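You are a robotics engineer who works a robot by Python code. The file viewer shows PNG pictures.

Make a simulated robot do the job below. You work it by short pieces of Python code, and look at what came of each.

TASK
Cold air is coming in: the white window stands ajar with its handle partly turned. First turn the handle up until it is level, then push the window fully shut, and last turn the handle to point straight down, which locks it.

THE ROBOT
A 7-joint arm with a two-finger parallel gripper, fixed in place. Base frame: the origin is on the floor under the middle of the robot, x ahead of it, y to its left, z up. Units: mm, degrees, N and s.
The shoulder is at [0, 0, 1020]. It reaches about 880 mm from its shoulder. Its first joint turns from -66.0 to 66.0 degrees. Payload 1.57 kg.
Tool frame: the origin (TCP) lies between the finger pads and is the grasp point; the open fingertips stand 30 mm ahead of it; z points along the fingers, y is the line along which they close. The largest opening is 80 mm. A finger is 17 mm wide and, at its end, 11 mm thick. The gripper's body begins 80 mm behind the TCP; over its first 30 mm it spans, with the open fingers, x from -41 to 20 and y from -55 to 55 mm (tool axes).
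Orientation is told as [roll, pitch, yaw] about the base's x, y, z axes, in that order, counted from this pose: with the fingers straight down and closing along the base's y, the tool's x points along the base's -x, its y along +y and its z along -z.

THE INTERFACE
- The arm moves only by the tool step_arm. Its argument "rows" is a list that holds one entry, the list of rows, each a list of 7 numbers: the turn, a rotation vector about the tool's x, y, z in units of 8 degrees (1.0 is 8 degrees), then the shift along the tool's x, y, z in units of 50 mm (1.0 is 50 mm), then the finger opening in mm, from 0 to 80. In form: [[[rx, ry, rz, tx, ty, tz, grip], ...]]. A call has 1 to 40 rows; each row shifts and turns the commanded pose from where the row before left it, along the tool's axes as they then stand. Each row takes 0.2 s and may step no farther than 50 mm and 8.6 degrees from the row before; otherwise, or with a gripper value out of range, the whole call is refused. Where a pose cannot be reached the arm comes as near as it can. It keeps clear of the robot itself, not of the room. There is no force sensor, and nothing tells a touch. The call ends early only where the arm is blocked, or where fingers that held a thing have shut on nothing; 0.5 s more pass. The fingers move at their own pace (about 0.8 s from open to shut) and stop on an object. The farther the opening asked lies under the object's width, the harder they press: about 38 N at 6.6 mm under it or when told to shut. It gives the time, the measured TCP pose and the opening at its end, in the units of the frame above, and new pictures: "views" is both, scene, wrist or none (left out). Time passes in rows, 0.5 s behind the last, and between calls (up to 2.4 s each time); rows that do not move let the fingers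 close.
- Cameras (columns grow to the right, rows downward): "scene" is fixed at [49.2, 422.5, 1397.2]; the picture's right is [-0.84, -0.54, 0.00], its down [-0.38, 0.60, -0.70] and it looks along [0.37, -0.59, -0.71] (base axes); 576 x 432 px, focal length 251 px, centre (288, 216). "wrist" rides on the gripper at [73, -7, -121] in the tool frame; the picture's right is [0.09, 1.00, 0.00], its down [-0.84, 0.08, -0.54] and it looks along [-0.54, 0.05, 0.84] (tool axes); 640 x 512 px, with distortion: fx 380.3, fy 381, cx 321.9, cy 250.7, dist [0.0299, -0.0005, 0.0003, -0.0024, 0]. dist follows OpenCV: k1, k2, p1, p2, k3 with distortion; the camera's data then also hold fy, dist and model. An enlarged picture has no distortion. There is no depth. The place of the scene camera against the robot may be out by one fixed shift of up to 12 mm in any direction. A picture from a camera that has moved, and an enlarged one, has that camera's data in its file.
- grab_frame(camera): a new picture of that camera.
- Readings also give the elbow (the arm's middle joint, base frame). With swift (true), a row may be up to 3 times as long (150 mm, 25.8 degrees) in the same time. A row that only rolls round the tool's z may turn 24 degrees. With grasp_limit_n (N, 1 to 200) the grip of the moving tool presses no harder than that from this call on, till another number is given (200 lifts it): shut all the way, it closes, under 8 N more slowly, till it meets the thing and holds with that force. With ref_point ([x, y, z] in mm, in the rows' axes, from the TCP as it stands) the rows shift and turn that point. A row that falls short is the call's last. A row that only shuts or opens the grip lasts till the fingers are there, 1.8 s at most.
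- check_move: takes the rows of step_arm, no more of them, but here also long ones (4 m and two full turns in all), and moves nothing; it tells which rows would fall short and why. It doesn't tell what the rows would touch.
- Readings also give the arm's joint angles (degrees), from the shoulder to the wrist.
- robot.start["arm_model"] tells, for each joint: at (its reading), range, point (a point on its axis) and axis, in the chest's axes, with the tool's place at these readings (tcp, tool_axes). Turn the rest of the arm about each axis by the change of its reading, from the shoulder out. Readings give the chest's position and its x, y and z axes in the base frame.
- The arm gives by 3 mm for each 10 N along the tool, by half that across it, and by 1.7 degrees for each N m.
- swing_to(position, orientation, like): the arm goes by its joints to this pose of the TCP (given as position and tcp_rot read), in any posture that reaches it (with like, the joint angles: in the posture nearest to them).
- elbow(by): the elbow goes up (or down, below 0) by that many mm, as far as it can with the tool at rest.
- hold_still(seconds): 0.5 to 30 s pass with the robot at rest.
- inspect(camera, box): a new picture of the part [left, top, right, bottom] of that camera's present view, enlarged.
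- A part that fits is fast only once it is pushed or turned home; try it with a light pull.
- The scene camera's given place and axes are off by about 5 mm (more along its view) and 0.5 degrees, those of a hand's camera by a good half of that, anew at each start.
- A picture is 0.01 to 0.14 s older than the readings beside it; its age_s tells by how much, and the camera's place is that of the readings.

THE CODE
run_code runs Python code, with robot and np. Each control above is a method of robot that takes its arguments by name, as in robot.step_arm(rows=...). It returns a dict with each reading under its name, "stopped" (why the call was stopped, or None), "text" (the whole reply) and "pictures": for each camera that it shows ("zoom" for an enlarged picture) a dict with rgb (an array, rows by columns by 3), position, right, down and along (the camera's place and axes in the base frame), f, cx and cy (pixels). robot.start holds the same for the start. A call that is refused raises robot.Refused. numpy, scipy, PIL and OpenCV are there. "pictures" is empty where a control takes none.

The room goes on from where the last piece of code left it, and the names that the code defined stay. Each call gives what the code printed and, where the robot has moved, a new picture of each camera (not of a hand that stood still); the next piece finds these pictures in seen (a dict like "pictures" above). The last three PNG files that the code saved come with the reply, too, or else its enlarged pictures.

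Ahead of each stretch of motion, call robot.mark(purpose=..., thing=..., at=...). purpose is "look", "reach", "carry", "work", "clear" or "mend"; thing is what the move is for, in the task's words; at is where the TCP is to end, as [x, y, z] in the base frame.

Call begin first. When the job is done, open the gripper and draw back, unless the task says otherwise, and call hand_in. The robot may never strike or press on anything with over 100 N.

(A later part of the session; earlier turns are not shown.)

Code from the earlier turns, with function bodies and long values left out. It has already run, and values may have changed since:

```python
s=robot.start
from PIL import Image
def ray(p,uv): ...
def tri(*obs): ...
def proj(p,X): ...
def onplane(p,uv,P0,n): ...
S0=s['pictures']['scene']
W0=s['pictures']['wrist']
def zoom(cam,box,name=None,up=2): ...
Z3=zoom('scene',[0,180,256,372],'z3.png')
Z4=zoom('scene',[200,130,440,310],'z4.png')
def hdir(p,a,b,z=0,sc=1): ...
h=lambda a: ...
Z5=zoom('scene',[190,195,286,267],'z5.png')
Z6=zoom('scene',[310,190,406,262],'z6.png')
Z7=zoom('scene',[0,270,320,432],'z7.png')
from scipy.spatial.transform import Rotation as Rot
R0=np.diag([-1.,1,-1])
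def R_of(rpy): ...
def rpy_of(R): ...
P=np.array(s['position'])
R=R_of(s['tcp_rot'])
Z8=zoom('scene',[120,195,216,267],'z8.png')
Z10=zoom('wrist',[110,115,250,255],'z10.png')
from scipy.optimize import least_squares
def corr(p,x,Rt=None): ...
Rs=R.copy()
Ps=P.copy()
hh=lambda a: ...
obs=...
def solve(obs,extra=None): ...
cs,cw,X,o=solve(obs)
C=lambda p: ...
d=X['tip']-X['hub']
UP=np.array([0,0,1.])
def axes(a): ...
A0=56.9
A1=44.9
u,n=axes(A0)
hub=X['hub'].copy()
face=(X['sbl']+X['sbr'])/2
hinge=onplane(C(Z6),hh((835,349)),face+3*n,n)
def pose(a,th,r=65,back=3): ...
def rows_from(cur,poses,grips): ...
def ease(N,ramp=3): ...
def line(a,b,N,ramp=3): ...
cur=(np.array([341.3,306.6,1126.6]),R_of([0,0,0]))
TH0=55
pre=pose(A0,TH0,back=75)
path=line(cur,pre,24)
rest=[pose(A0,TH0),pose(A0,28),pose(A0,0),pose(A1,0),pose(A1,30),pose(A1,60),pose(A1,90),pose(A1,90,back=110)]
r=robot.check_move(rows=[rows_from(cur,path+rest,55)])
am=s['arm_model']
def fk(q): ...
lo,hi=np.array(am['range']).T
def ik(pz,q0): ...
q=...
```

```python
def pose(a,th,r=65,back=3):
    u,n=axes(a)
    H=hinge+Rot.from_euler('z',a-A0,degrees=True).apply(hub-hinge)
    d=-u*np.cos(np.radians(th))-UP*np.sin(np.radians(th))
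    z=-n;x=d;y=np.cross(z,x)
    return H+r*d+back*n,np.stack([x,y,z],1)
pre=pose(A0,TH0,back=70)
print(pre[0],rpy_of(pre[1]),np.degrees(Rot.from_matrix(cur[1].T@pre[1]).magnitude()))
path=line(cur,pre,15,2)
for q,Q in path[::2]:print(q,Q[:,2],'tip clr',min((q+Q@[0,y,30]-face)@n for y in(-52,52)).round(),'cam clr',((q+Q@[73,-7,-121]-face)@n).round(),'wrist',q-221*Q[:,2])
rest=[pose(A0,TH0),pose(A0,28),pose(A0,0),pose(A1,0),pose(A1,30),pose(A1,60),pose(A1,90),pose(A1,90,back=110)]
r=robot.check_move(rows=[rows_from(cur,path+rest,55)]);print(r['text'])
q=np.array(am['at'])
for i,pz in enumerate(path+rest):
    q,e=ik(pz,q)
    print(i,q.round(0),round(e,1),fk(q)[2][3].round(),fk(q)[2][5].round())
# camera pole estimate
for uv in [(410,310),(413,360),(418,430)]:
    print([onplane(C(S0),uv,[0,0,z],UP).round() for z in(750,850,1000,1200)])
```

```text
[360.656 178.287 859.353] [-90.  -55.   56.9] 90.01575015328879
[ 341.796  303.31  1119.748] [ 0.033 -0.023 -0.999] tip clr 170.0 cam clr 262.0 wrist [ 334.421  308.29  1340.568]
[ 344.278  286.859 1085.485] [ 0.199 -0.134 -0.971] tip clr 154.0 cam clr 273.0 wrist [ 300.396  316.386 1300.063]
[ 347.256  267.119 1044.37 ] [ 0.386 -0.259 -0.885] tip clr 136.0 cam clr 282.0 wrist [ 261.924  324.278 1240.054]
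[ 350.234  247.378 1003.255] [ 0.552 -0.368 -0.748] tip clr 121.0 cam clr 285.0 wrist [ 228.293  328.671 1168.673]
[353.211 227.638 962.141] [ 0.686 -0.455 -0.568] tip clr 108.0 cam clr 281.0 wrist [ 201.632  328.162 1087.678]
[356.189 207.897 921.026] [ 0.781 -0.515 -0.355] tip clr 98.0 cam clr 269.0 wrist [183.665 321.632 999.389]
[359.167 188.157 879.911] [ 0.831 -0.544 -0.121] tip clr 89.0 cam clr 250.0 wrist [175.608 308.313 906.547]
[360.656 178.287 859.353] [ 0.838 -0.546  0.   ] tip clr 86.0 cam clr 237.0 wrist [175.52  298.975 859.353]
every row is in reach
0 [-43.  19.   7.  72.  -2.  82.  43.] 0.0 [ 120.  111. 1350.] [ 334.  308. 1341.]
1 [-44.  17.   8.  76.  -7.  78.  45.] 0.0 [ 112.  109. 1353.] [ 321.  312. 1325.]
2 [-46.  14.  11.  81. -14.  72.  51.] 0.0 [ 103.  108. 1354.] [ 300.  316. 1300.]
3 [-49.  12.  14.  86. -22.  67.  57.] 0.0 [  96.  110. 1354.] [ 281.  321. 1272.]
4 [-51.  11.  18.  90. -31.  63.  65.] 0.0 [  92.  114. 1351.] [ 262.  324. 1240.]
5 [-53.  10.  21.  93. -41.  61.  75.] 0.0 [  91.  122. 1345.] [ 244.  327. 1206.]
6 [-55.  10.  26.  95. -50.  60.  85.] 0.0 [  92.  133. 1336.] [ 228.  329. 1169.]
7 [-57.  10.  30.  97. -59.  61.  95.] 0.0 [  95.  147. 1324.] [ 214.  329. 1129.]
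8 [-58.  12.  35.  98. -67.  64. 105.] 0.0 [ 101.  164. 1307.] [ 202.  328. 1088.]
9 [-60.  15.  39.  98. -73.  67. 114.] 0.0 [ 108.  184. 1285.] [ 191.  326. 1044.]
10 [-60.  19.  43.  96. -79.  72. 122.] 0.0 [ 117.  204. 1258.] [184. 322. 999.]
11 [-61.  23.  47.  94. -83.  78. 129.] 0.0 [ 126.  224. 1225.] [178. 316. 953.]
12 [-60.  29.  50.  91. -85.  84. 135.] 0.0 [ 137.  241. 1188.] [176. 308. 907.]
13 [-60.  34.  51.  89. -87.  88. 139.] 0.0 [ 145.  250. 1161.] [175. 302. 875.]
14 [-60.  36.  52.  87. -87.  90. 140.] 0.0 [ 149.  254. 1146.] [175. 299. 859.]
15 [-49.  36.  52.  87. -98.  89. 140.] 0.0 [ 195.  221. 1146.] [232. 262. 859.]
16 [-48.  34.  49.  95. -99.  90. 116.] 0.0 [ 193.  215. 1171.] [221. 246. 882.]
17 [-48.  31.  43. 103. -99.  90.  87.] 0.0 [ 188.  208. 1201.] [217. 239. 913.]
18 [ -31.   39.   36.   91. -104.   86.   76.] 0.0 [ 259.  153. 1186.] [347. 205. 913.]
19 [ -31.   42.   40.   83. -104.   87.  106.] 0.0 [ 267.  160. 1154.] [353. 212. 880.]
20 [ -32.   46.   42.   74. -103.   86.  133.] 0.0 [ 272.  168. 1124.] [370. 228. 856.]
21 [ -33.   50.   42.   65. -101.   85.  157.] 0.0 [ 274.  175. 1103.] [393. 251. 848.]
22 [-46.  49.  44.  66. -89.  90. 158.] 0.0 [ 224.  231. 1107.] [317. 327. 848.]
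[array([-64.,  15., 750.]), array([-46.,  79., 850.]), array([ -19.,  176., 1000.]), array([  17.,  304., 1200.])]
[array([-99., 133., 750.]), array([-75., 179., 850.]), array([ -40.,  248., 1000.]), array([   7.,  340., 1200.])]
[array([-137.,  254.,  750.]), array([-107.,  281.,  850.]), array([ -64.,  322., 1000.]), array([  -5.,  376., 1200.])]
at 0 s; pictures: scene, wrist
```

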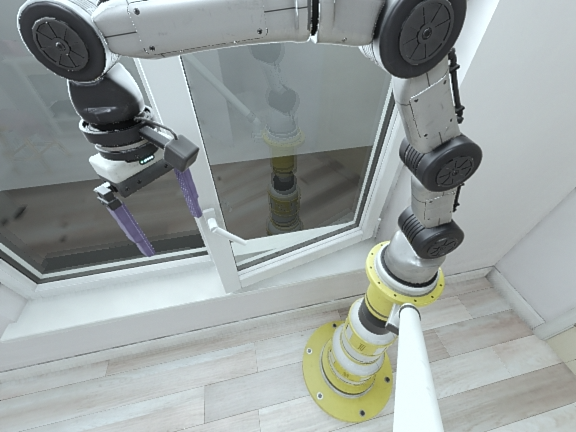

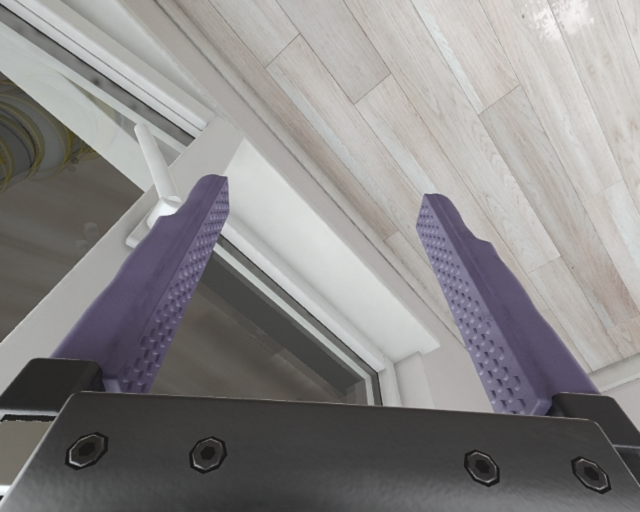

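```python
def go(poses,grips,**kw):
    global cur,last
    r=robot.step_arm(rows=[rows_from(cur,poses,grips)],**kw)
    cur=poses[-1];last=r
    Pm=np.array(r['position']);Rm=R_of(r['tcp_rot'])
    print(r['text']);print('stopped',r['stopped'],'err tool',cur[1].T@(Pm-cur[0]),'rot err',Rot.from_matrix(cur[1].T@Rm).as_rotvec(degrees=True))
    return r
pre=pose(A0,TH0,back=65)
path=line(cur,pre,15,2)
robot.mark(purpose='reach',thing='window handle',at=[float(v) for v in pre[0]])
r=go(path,list(np.linspace(78,50,8))+[50]*7)
```

```text
clock: 3.5
position: [363.2, 173.5, 860.1]
tcp_rot: [-90.1, -55.0, 57.0]
width: 49.6
joint angles: [-58.7, 36.1, 51.6, 88.0, -88.2, 90.2, 140.6]
elbow: [152.9, 253.5, 1150.2]
joints allow a turn about the tool's z of: [50.0, -320.0]
chest position: [-0.9, -0.3, 1020.0]
chest axes: [[1.0, 0.0, 0.0], [0.0, 1.0, 0.0], [0.0, 0.0, 1.0]]
stopped None err tool [ 0.892 -2.575 -0.255] rot err [ 0.018 -0.057  0.   ]
at 4 s; pictures: scene, wrist
```

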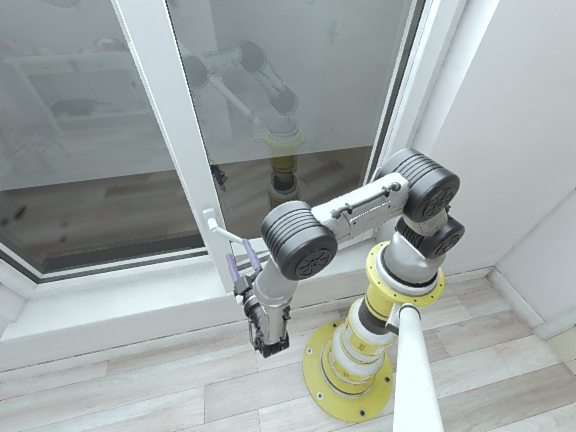

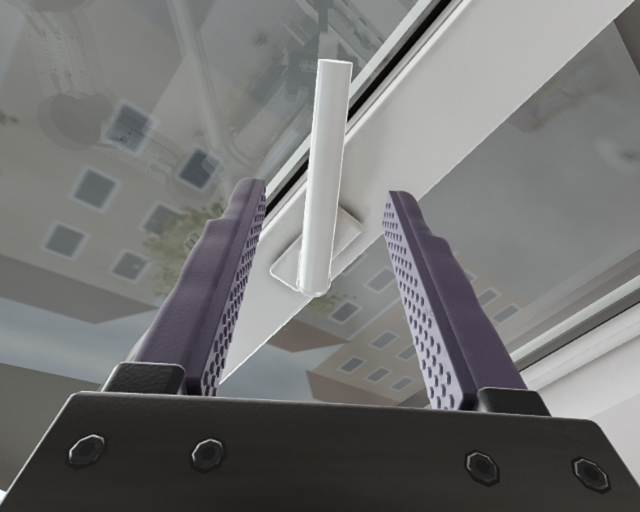

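```python
g=robot.grab_frame(camera='wrist');W1=g['pictures']['wrist'];print(g['text']);print({a:b for a,b in W1.items() if a!='rgb'})
R1=R_of(last['tcp_rot'])
Y1=zoom('wrist',[240,180,400,308],'y1.png')
Y2=zoom('wrist',[260,30,420,158],'y2.png')
Y3=zoom('scene',[190,195,310,285],'y3.png')
print(proj(corr(Y1,cw,R1),X['hub'])*2-.5,proj(corr(Y2,cw,R1),X['tip'])*2-.5)
camT=Rs.T@(W0['position']-Ps);camR=Rs.T@np.stack([W0[k] for k in('right','down','along')],1)
def tcp_from_cam(p):
    Rt=np.stack([p[k] for k in('right','down','along')],1)@camR.T
    return p['position']-Rt@camT,Rt
print(tcp_from_cam(W1),cur)
```

```text
taken
{'position': array([237.4, 200.8, 805.2]), 'right': array([ 0.415,  0.638, -0.648]), 'down': array([-0.156,  0.752,  0.64 ]), 'along': array([ 0.896, -0.165,  0.412]), 'f': 380.3, 'cx': 321.9, 'cy': 250.7, 'fy': 381.0, 'dist': array([ 0.03 , -0.001,  0.   , -0.002,  0.   ]), 'model': 'radial', 'age_s': 0.14}
[[608.748 759.82 ]] [[638.979  87.89 ]]
(array([365.716, 174.731, 861.119]), array([[-0.314,  0.446,  0.838],
       [-0.483,  0.684, -0.546],
       [-0.817, -0.576,  0.001]])) (array([364.845, 175.556, 859.353]), array([[-0.313,  0.447,  0.838],
       [-0.48 ,  0.686, -0.546],
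       [-0.819, -0.574,  0.   ]]))
at 4 s; pictures: y1.png, y2.png, y3.png
```

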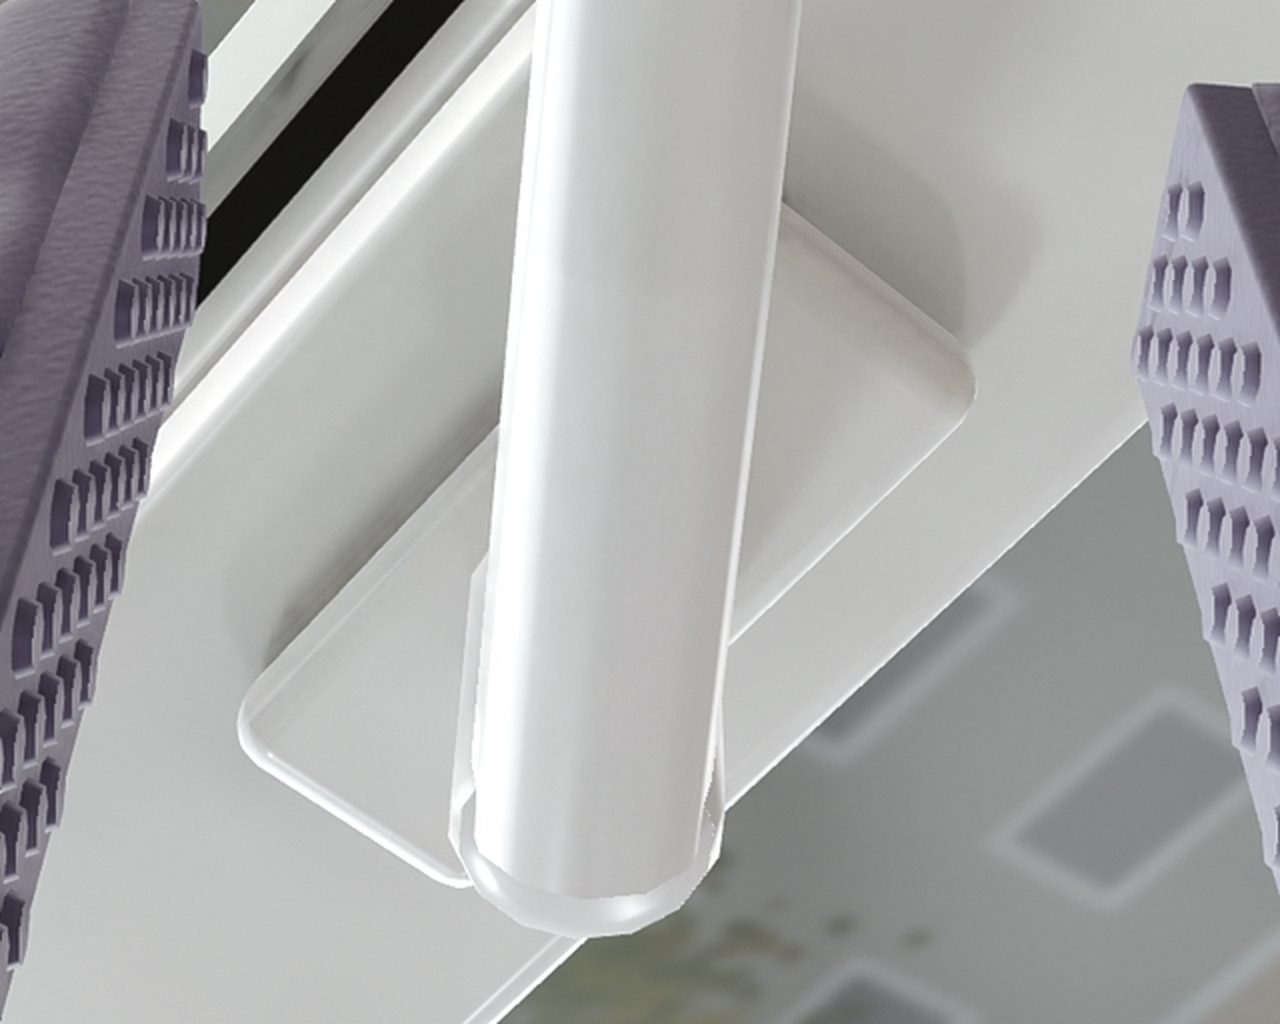

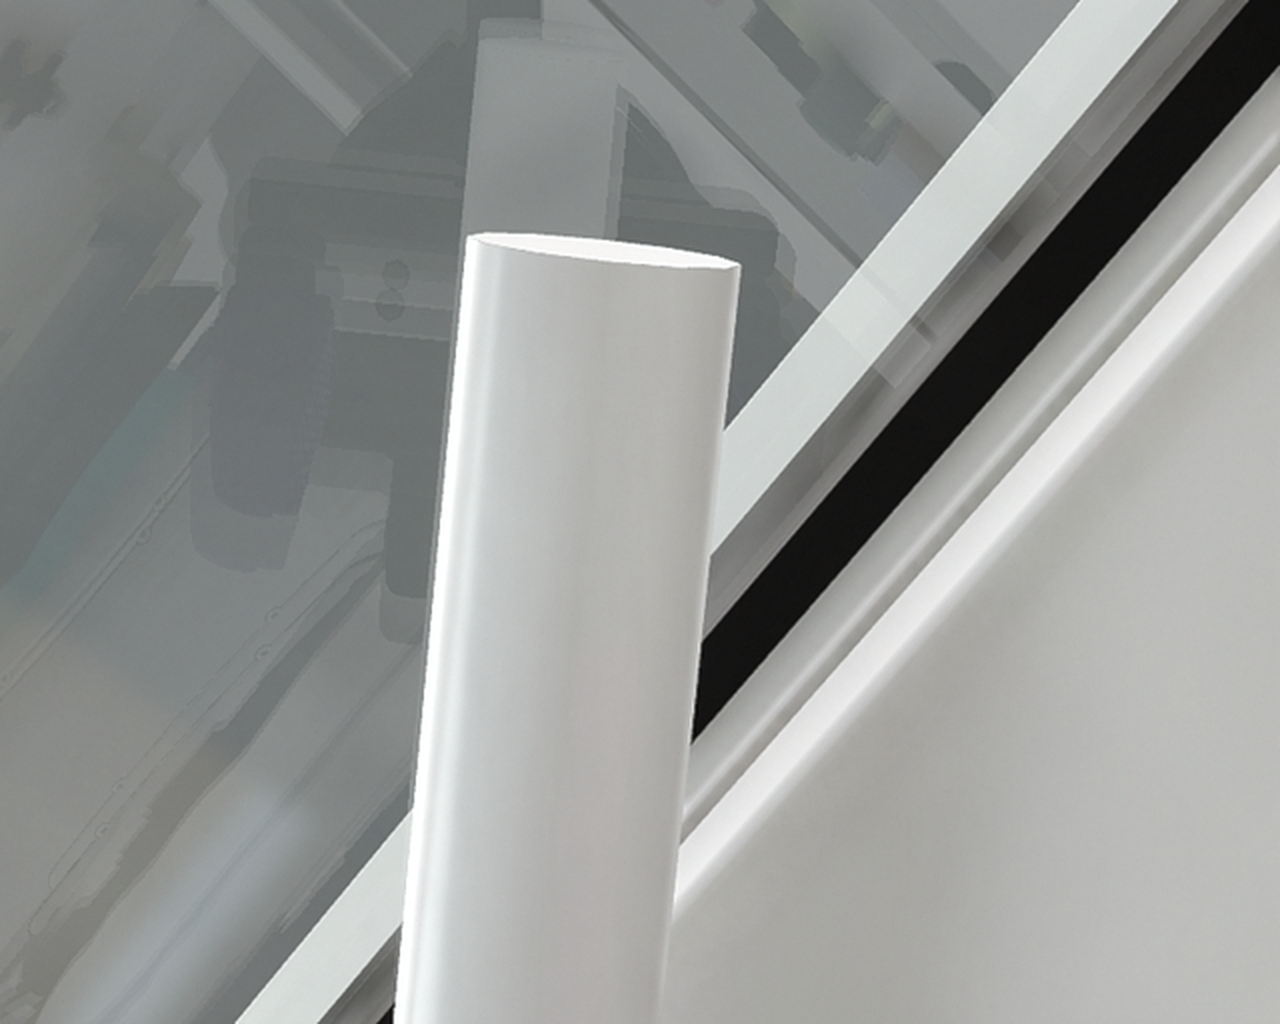

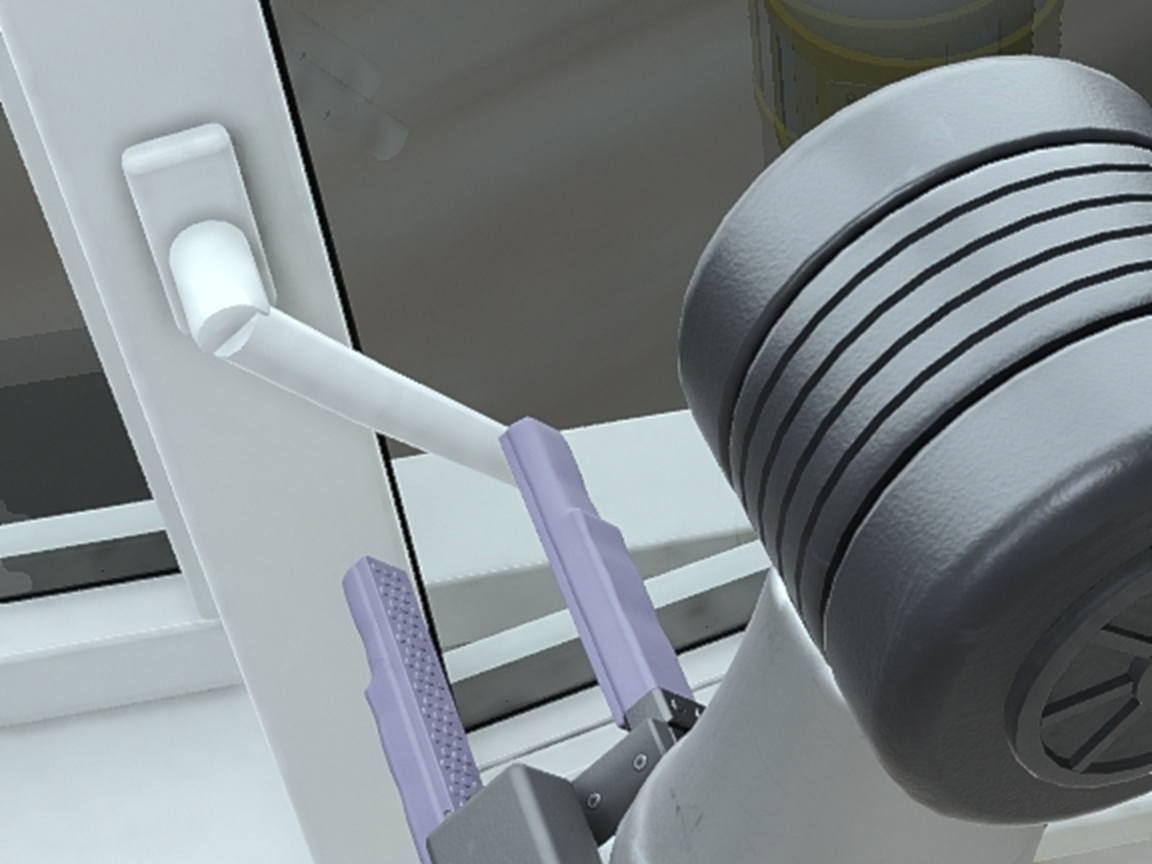

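```python
P1,R1=tcp_from_cam(W1)
obs['hub'].append((Y1,hh((586,832)),R1))
obs['tip'].append((Y2,hh((604,250)),R1))
obs['tip'][0]=(Z5,hh((660,582)),None)
obs['uA']=[(Y3,hh((367,557)),None),(Y1,hh((1136,345)),R1)]
del obs['uA']
cs,cw,X,o=solve(obs)
print(cs,cw,o.cost)
for k in X:print(k,X[k])
d=X['tip']-X['hub'];print(d,np.linalg.norm(d),np.degrees(np.arctan2(-d[2],np.hypot(*d[:2]))),np.degrees(np.arctan2(-d[1],-d[0])))
for k in('hub','tip'):
    print(k,tri(*[(corr(p,cs if Rt is None else cw,Rt),uv) for p,uv,Rt in obs[k]]), tri(*[(p,uv) for p,uv,Rt in obs[k][1:]]),'tool',R1.T@(X[k]-P1))
# finger tips in tool frame from wrist
CW=lambda p,Rt:corr(p,cw,Rt)
for uv in[(1190,85),(198,-5)]:
    print(R1.T@(onplane(CW(Y1,R1),hh(uv),P1+30*R1[:,2],R1[:,2])-P1))
print('dia',np.linalg.norm(onplane(CW(Y2,R1),hh((467,237)),X['tip'],n)-onplane(CW(Y2,R1),hh((741,264)),X['tip'],n)))
# sash face edge: vertical line seen in both cameras
def vline(*ob):
    A=[];b=[]
    for p,uv in ob:
        o_,d_=ray(p,uv);m=np.array([-d_[1],d_[0]]);m/=np.linalg.norm(m);A.append(m);b.append(m@o_[:2])
    return np.r_[np.linalg.lstsq(np.array(A),np.array(b),rcond=None)[0],0]
e=vline((C(Z5),hh((200,560))),(CW(Y1,R1),hh((1000,553))),(CW(Z10,Rs),hh((1030,300))))
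print('edge',e,(X['hub']-e)@n,(X['hub']-e)@u)
print('plate corner',tri((C(Z5),hh((277,166))),(CW(Y1,R1),hh((245,722))),(CW(Z10,Rs),hh((255,915)))))
for t in [(8.5,26.5,30),(-8.5,26.5,30),(8.5,-26.5,30),(-8.5,-26.5,30)]:print(t,proj(C(Y3),P1+R1@t)*2-.5)
```

```text
[ 3.192  4.784 -2.697  0.18  -0.171  0.25 ] [-1.941 -1.581  2.837 -0.176 -0.03  -0.146] 6.865987580738393
f1 [953.132 652.345  -0.013]
f2 [1004.412  603.352    0.077]
f3 [523.201 425.936   0.008]
f4 [425.189 522.614  -0.123]
f5 [349.262 245.792   0.039]
f6 [443.484 150.817  -0.075]
gl [1096.873  531.01   550.68 ]
sf [1122.913  589.986  492.94 ]
sbl [492.36  173.41  518.418]
sbr [463.681 122.497 509.339]
hub [437.591 174.292 916.503]
tip [403.276 114.738 819.463]
tA [ 332.605  348.154 1096.626]
tB [ 332.826  265.496 1095.962]
tC [ 349.168  265.626 1096.027]
[-34.316 -59.554 -97.04 ] 118.9162863327935 54.69032241182575 60.04897196846266
hub (array([437.479, 174.303, 916.376]), [0.4, 0.4, 0.1]) (array([437.265, 173.997, 916.13 ]), [1.0, 1.0]) tool [-67.618  -0.13   60.507]
tip (array([403.149, 114.599, 819.456]), [0.3, 0.1, 0.2]) (array([402.716, 113.527, 817.73 ]), [1.3, 1.3]) tool [51.24  -0.293 64.188]
[ 8.505 26.114 30.002]
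[  8.732 -26.1    30.002]
dia 14.93923787510344
edge [493.291 174.502   0.   ] 46.54616833810077 -30.593752847685625
plate corner (array([463.614, 142.616, 950.395]), [0.4, 0.6, 0.4])
(8.5, 26.5, 30) [[395.67  564.017]]
(-8.5, 26.5, 30) [[352.716 546.282]]
(8.5, -26.5, 30) [[529.853 445.807]]
(-8.5, -26.5, 30) [[488.881 425.525]]
at 4 s; pictures: none, as the robot has not moved
```

```python
print('sash',hdir(C(Z4),(760,464),(183,679),585,2)[2],hdir(CW(W0,Rs),(0,6),(390,276),585,2)[2])
print('wall',hdir(C(Z3),(937,335),(171,467),X['gl'][2],2)[2],hdir(CW(W0,Rs),(443,468),(755,745),585,2)[2])
A0=57.0;A1=45.0;u,n=axes(A0)
hub=X['hub']-3*n;face=e.copy()
hinge=onplane(C(Z6),hh((835,349)),face+3*n,n);hinge[2]=0;print(hinge)
cur=(P1.copy(),cur[1])
TH0=54.8
RG=67
G=pose(A0,TH0,RG,2)
robot.mark(purpose='reach',thing='window handle',at=[float(v) for v in G[0]])
path=line(cur,G,6,2)
r=go(path+[G],[50,48,44,40,36,32,0])
```

```text
sash 56.98317486254368 57.08387293148276
wall 44.831597721673695 45.13574161496541
[ 123.636 -389.209    0.   ]
clock: 5.7
position: [415.9, 140.4, 860.9]
tcp_rot: [-90.3, -54.8, 56.7]
width: 16.4
joint angles: [-48.7, 36.5, 51.4, 87.0, -97.8, 89.4, 139.7]
elbow: [195.6, 223.4, 1147.4]
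joints allow a turn about the tool's z of: [50.0, -320.0]
chest position: [-1.0, -0.4, 1020.0]
chest axes: [[1.0, 0.0, 0.0001], [0.0, 1.0, 0.0001], [-0.0001, -0.0001, 1.0]]
stopped None err tool [ 1.63  -0.829 -0.733] rot err [ 0.545  0.173 -0.   ]
at 6 s; pictures: scene, wrist
```

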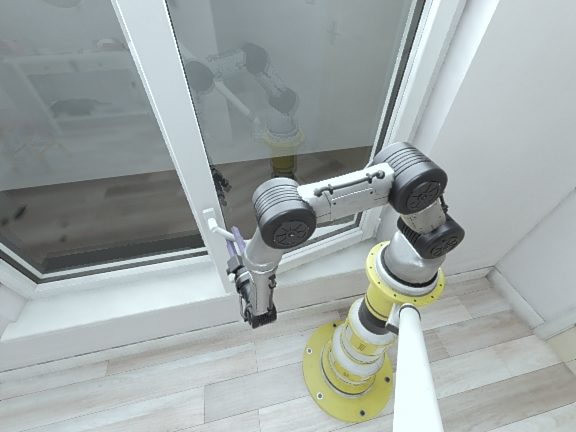

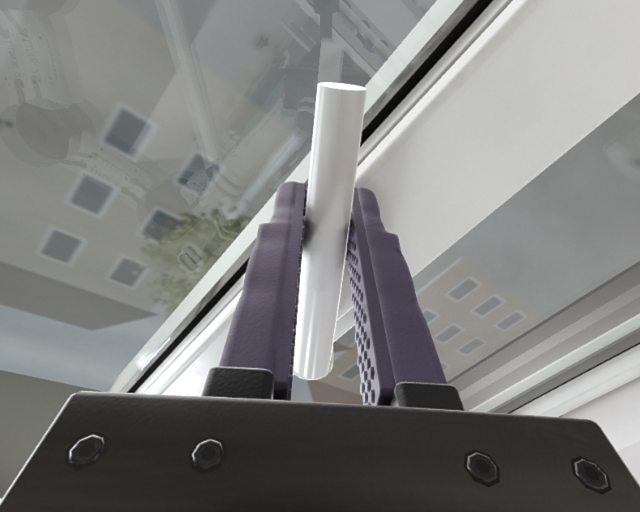

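```python
W2=seen['wrist'];P2,R2=tcp_from_cam(W2)
print(P2,'pred hub/tip',proj(CW(W2,R2),X['hub']),proj(CW(W2,R2),X['tip']))
Yg=zoom('wrist',[130,70,530,390])
path=[pose(A0,TH0*(1-t),RG,2) for t in ease(11,2)]
robot.mark(purpose='work',thing='window handle',at=[float(v) for v in path[-1][0]])
r=go(path,0)
Y4=zoom('scene',[170,160,330,280],'y4.png')
```

```text
[416.273 141.42  860.541] pred hub/tip [[310.708 366.592]] [[342.018  89.657]]
clock: 8.3
position: [401.1, 117.2, 909.7]
tcp_rot: [-88.9, -0.4, 56.8]
width: 18.3
joint angles: [-47.9, 30.0, 44.2, 103.1, -98.8, 88.5, 87.7]
elbow: [186.6, 205.6, 1204.2]
joints allow a turn about the tool's z of: [90.0, -260.0]
chest position: [-0.6, -0.3, 1020.0]
chest axes: [[1.0, 0.0, -0.0003], [0.0, 1.0, 0.0], [0.0003, 0.0, 1.0]]
stopped None err tool [ 0.756  6.803 -0.51 ] rot err [-1.099  0.196  0.402]
at 8 s; pictures: scene, wrist, y4.png
```

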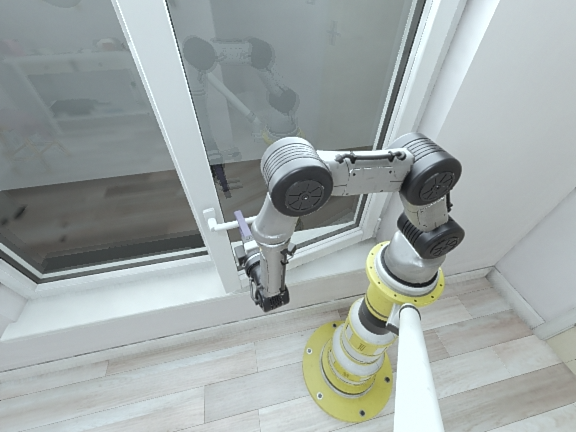

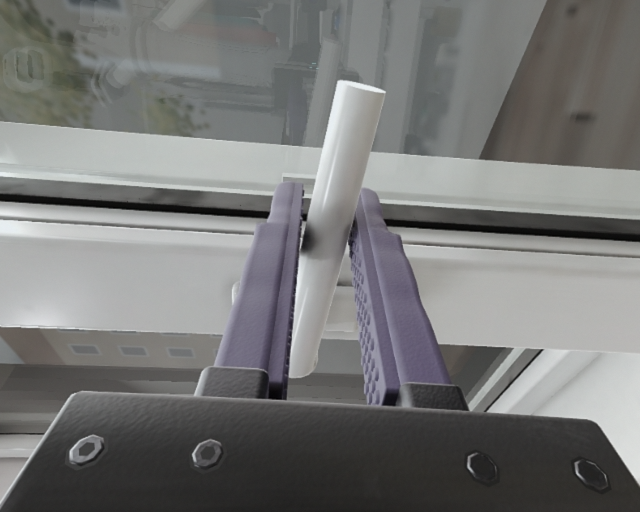

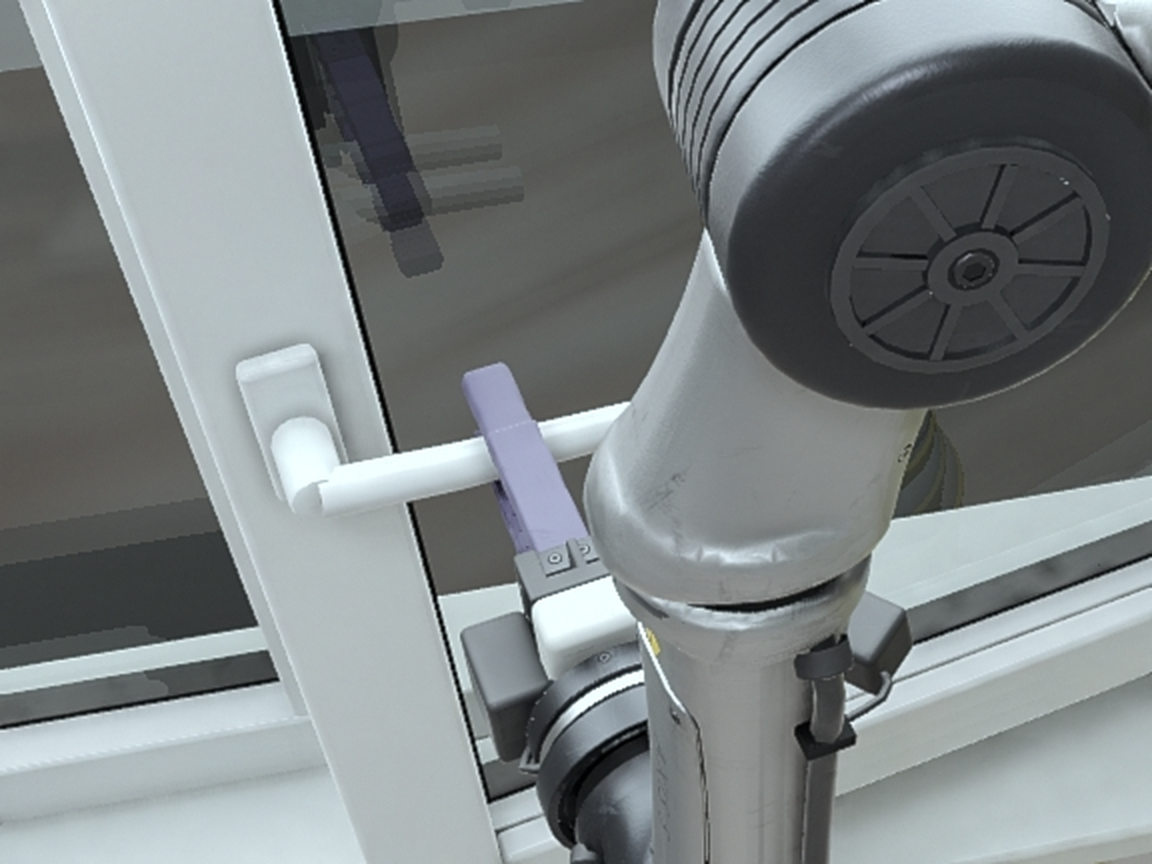

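```python
W3=robot.grab_frame(camera='wrist')['pictures']['wrist'];P3,R3=tcp_from_cam(W3);print(P3,rpy_of(R3),cur[0])
Y5=zoom('wrist',[130,70,530,390],'y5.png')
Image.fromarray(Yg['rgb']).resize((1280,1024),Image.LANCZOS).save('yg.png')
a=onplane(CW(W3,R3),(361,88),hub,n);b=onplane(CW(W3,R3),(298,366),hub+3*n,n)
print(a,b,np.degrees(np.arctan2(b[2]-a[2],(b-a)@u)))
a=onplane(C(Y4),hh((600,429)),hub,n);b=onplane(C(Y4),hh((350,487)),hub,n)
print(a,b,np.degrees(np.arctan2(b[2]-a[2],(b-a)@u)))
```

```text
[401.302 117.343 909.368] [-88.9    -0.324  56.875] [401.939 117.556 916.503]
[375.186  72.687 903.813] [437.624 174.342 915.99 ] 5.829801617075042
[383.881  86.077 905.202] [434.089 163.391 915.703] 6.498428806110603
at 8 s; pictures: y5.png, yg.png
```

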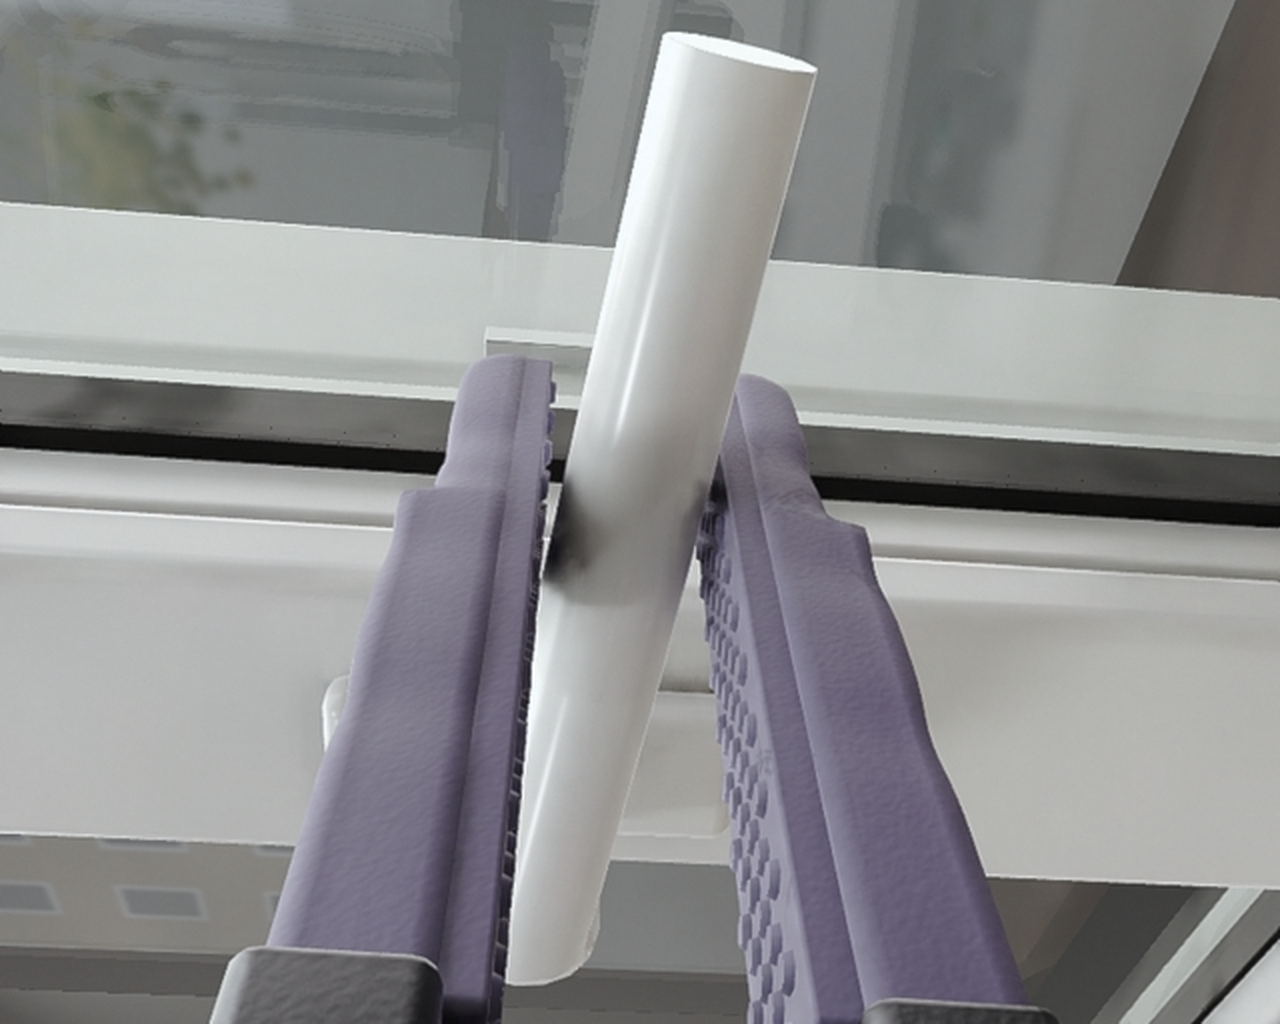

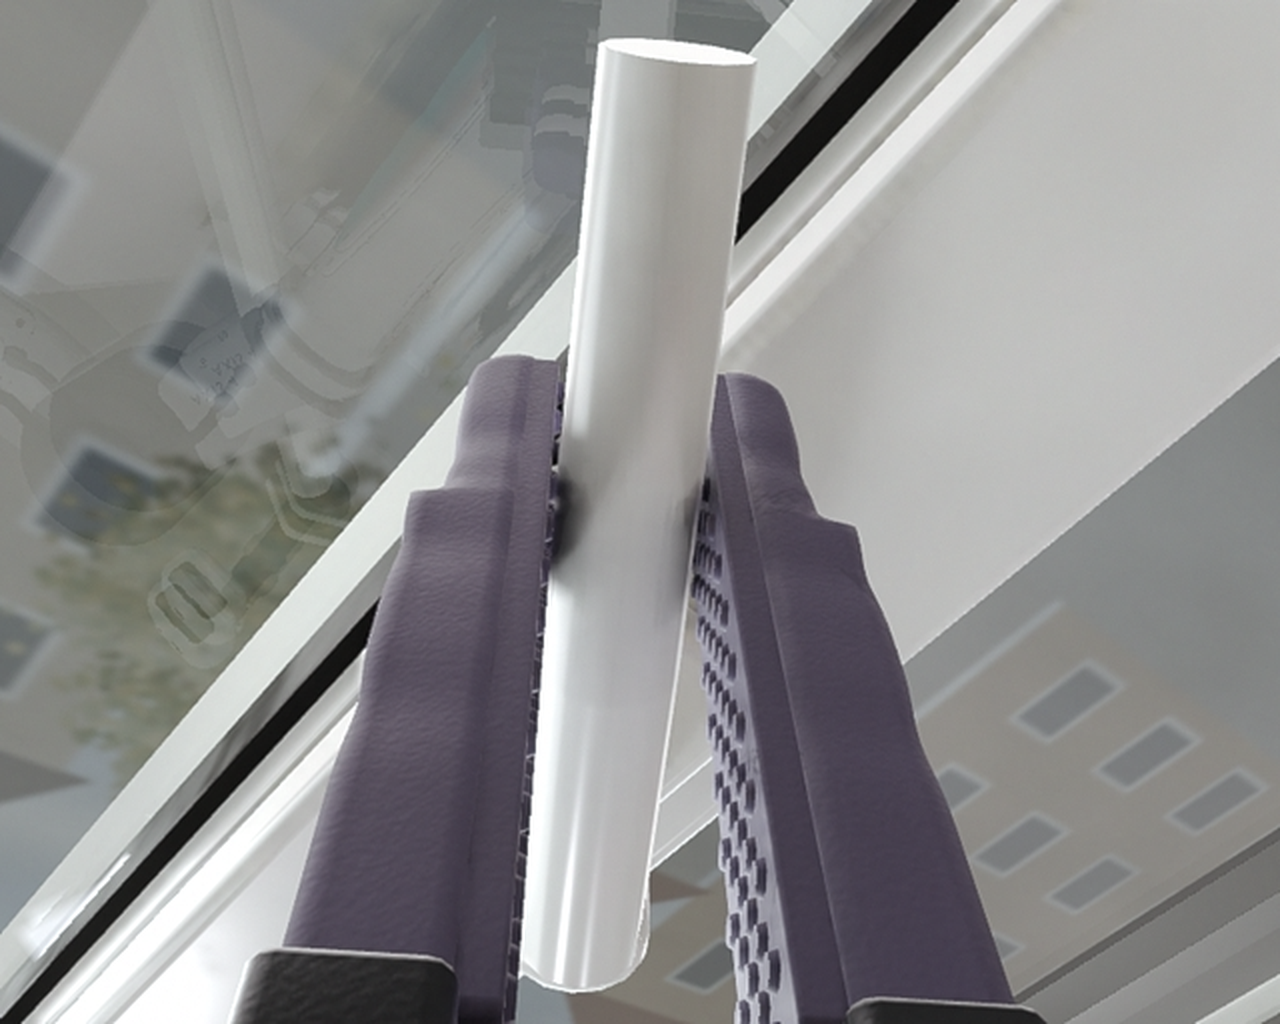

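```python
def lever_angle(W,a,tipuv,hubuv):
    Pq,Rq=tcp_from_cam(W);uu,nn=axes(a)
    A=onplane(CW(W,Rq),tipuv,Pq+2*Rq[:,2],nn);B=onplane(CW(W,Rq),hubuv,Pq-1*Rq[:,2],nn)
    return A,B,np.degrees(np.arctan2(B[2]-A[2],(B-A)@uu))
T=pose(A0,0,RG,2);T=(T[0]+6.5*UP,T[1])
robot.mark(purpose='work',thing='window handle',at=[float(v) for v in T[0]])
r=go(line(cur,T,2,0),0)
Y6=zoom('wrist',[130,70,530,390],'y6.png');print(tcp_from_cam(Y6)[0])
```

```text
clock: 9.0
position: [400.1, 116.1, 916.6]
tcp_rot: [-88.9, -0.1, 56.8]
width: 16.9
joint angles: [-47.8, 28.9, 43.9, 103.9, -98.9, 88.4, 86.9]
elbow: [186.7, 200.2, 1210.0]
joints allow a turn about the tool's z of: [90.0, -260.0]
chest position: [-0.6, -0.3, 1020.0]
chest axes: [[1.0, 0.0, -0.0003], [0.0, 1.0, 0.0], [0.0003, 0.0, 1.0]]
stopped None err tool [ 2.223  6.403 -0.749] rot err [-1.1    0.199  0.102]
[400.185 115.457 915.252]
at 9 s; pictures: scene, wrist, y6.png
```

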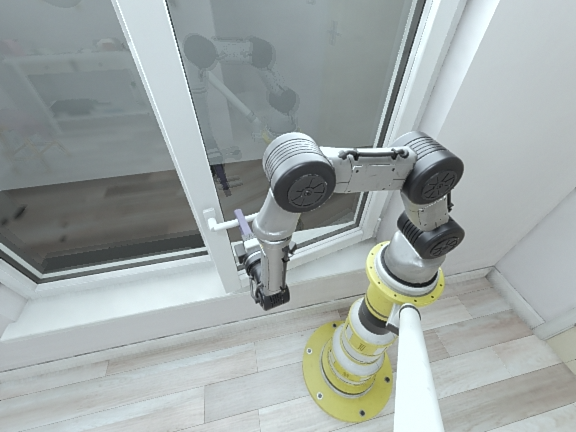

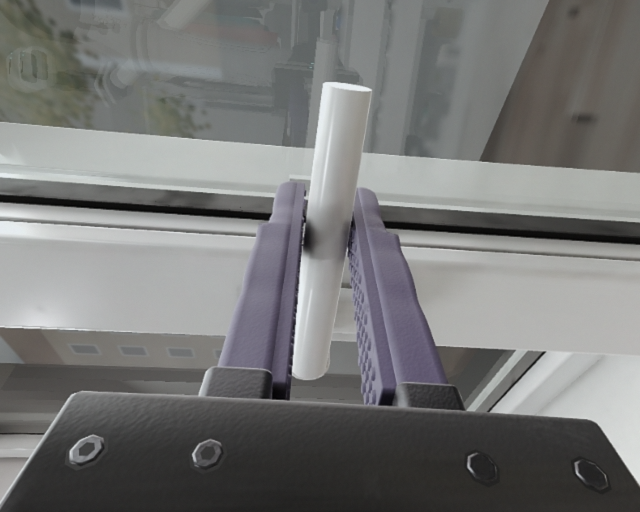

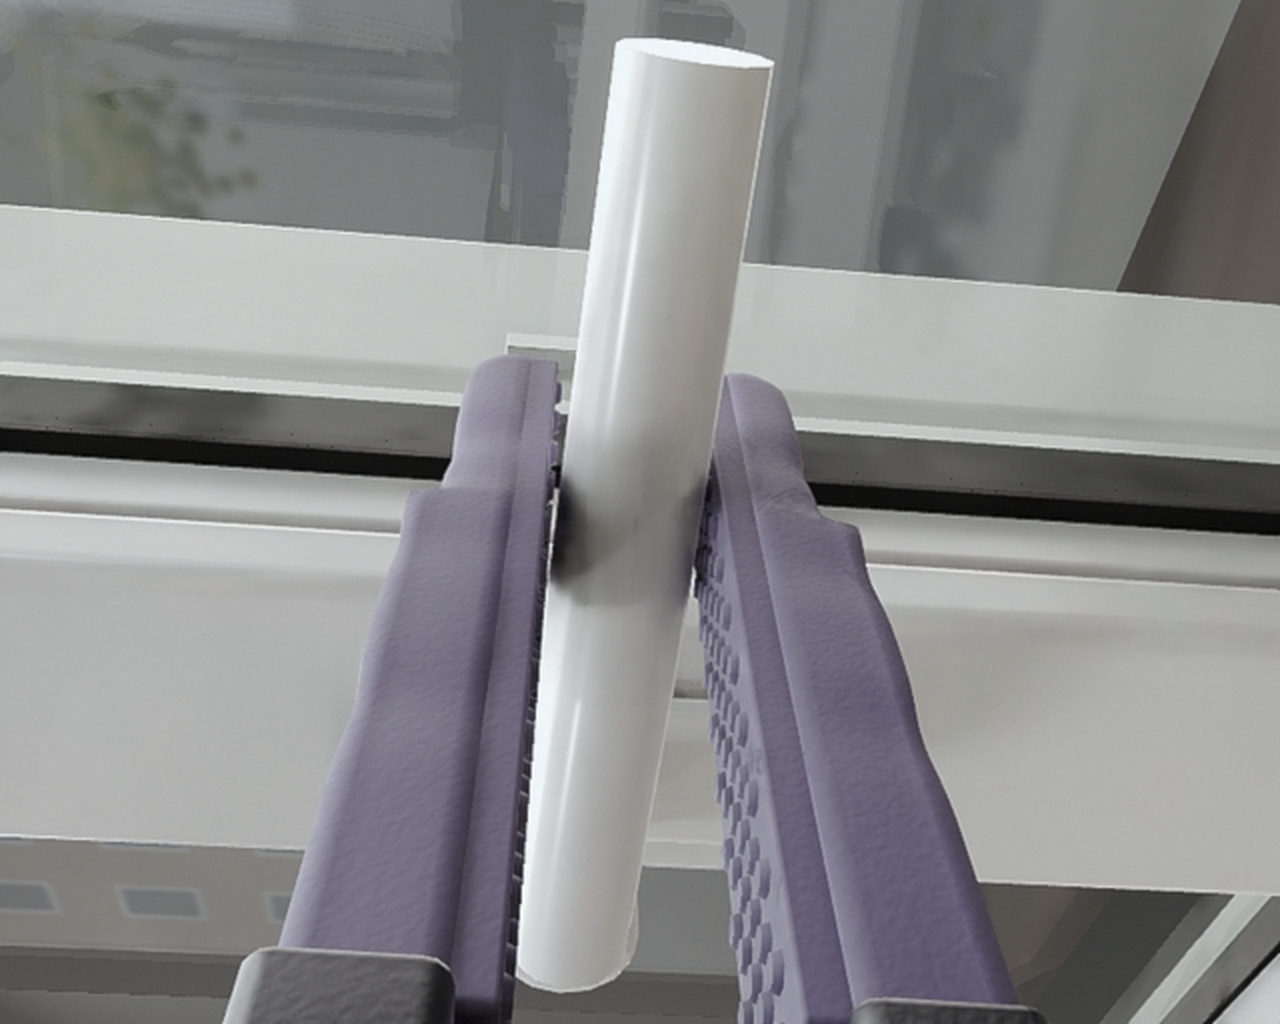

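```python
print(lever_angle(Y6,A0,hh((695,53)),hh((576,962))))
def poseo(a,th,dz=0,push=0,r=RG):
    p,Q=pose(a,th,r,2-push);return p+dz*UP,Q
v=np.array([.35,.7,1,1,1,1,1,1,.8,.6,.4,.3,.2]);ts=np.cumsum(v)/v.sum()
path=[poseo(A0+(A1-A0)*t,0,dz=6.5-4.5*min(1,2*t)) for t in ts]
print(robot.check_move(rows=[rows_from(cur,path,0)])['text'])
robot.mark(purpose='work',thing='window',at=[float(v) for v in path[-1][0]])
r=go(path,0)
Y7=zoom('wrist',[130,70,530,390],'y7.png');Pq,Rq=tcp_from_cam(Y7);print(Pq,cur[1].T@(Pq-cur[0]))
Y8=zoom('scene',[130,110,370,290],'y8.png')
```

```text
(array([373.7  ,  71.001, 913.897]), array([437.408, 174.61 , 915.597]), np.float64(0.8009427580150864))
every row is in reach
clock: 11.9
position: [497.2, 49.2, 916.7]
tcp_rot: [-89.2, -0.4, 44.8]
width: 16.3
joint angles: [-31.0, 36.6, 37.2, 91.2, -103.1, 85.8, 75.8]
elbow: [252.5, 152.1, 1192.1]
joints allow a turn about the tool's z of: [100.0, -250.0]
chest position: [-0.9, -0.3, 1020.0]
chest axes: [[1.0, 0.0, 0.0], [0.0, 1.0, 0.0], [0.0, 0.0, 1.0]]
stopped None err tool [ 2.432  1.803 -3.253] rot err [-0.799  0.197  0.401]
[497.452  48.749 915.292] [ 2.573  3.211 -2.756]
at 12 s; pictures: scene, wrist, y7.png, y8.png
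```

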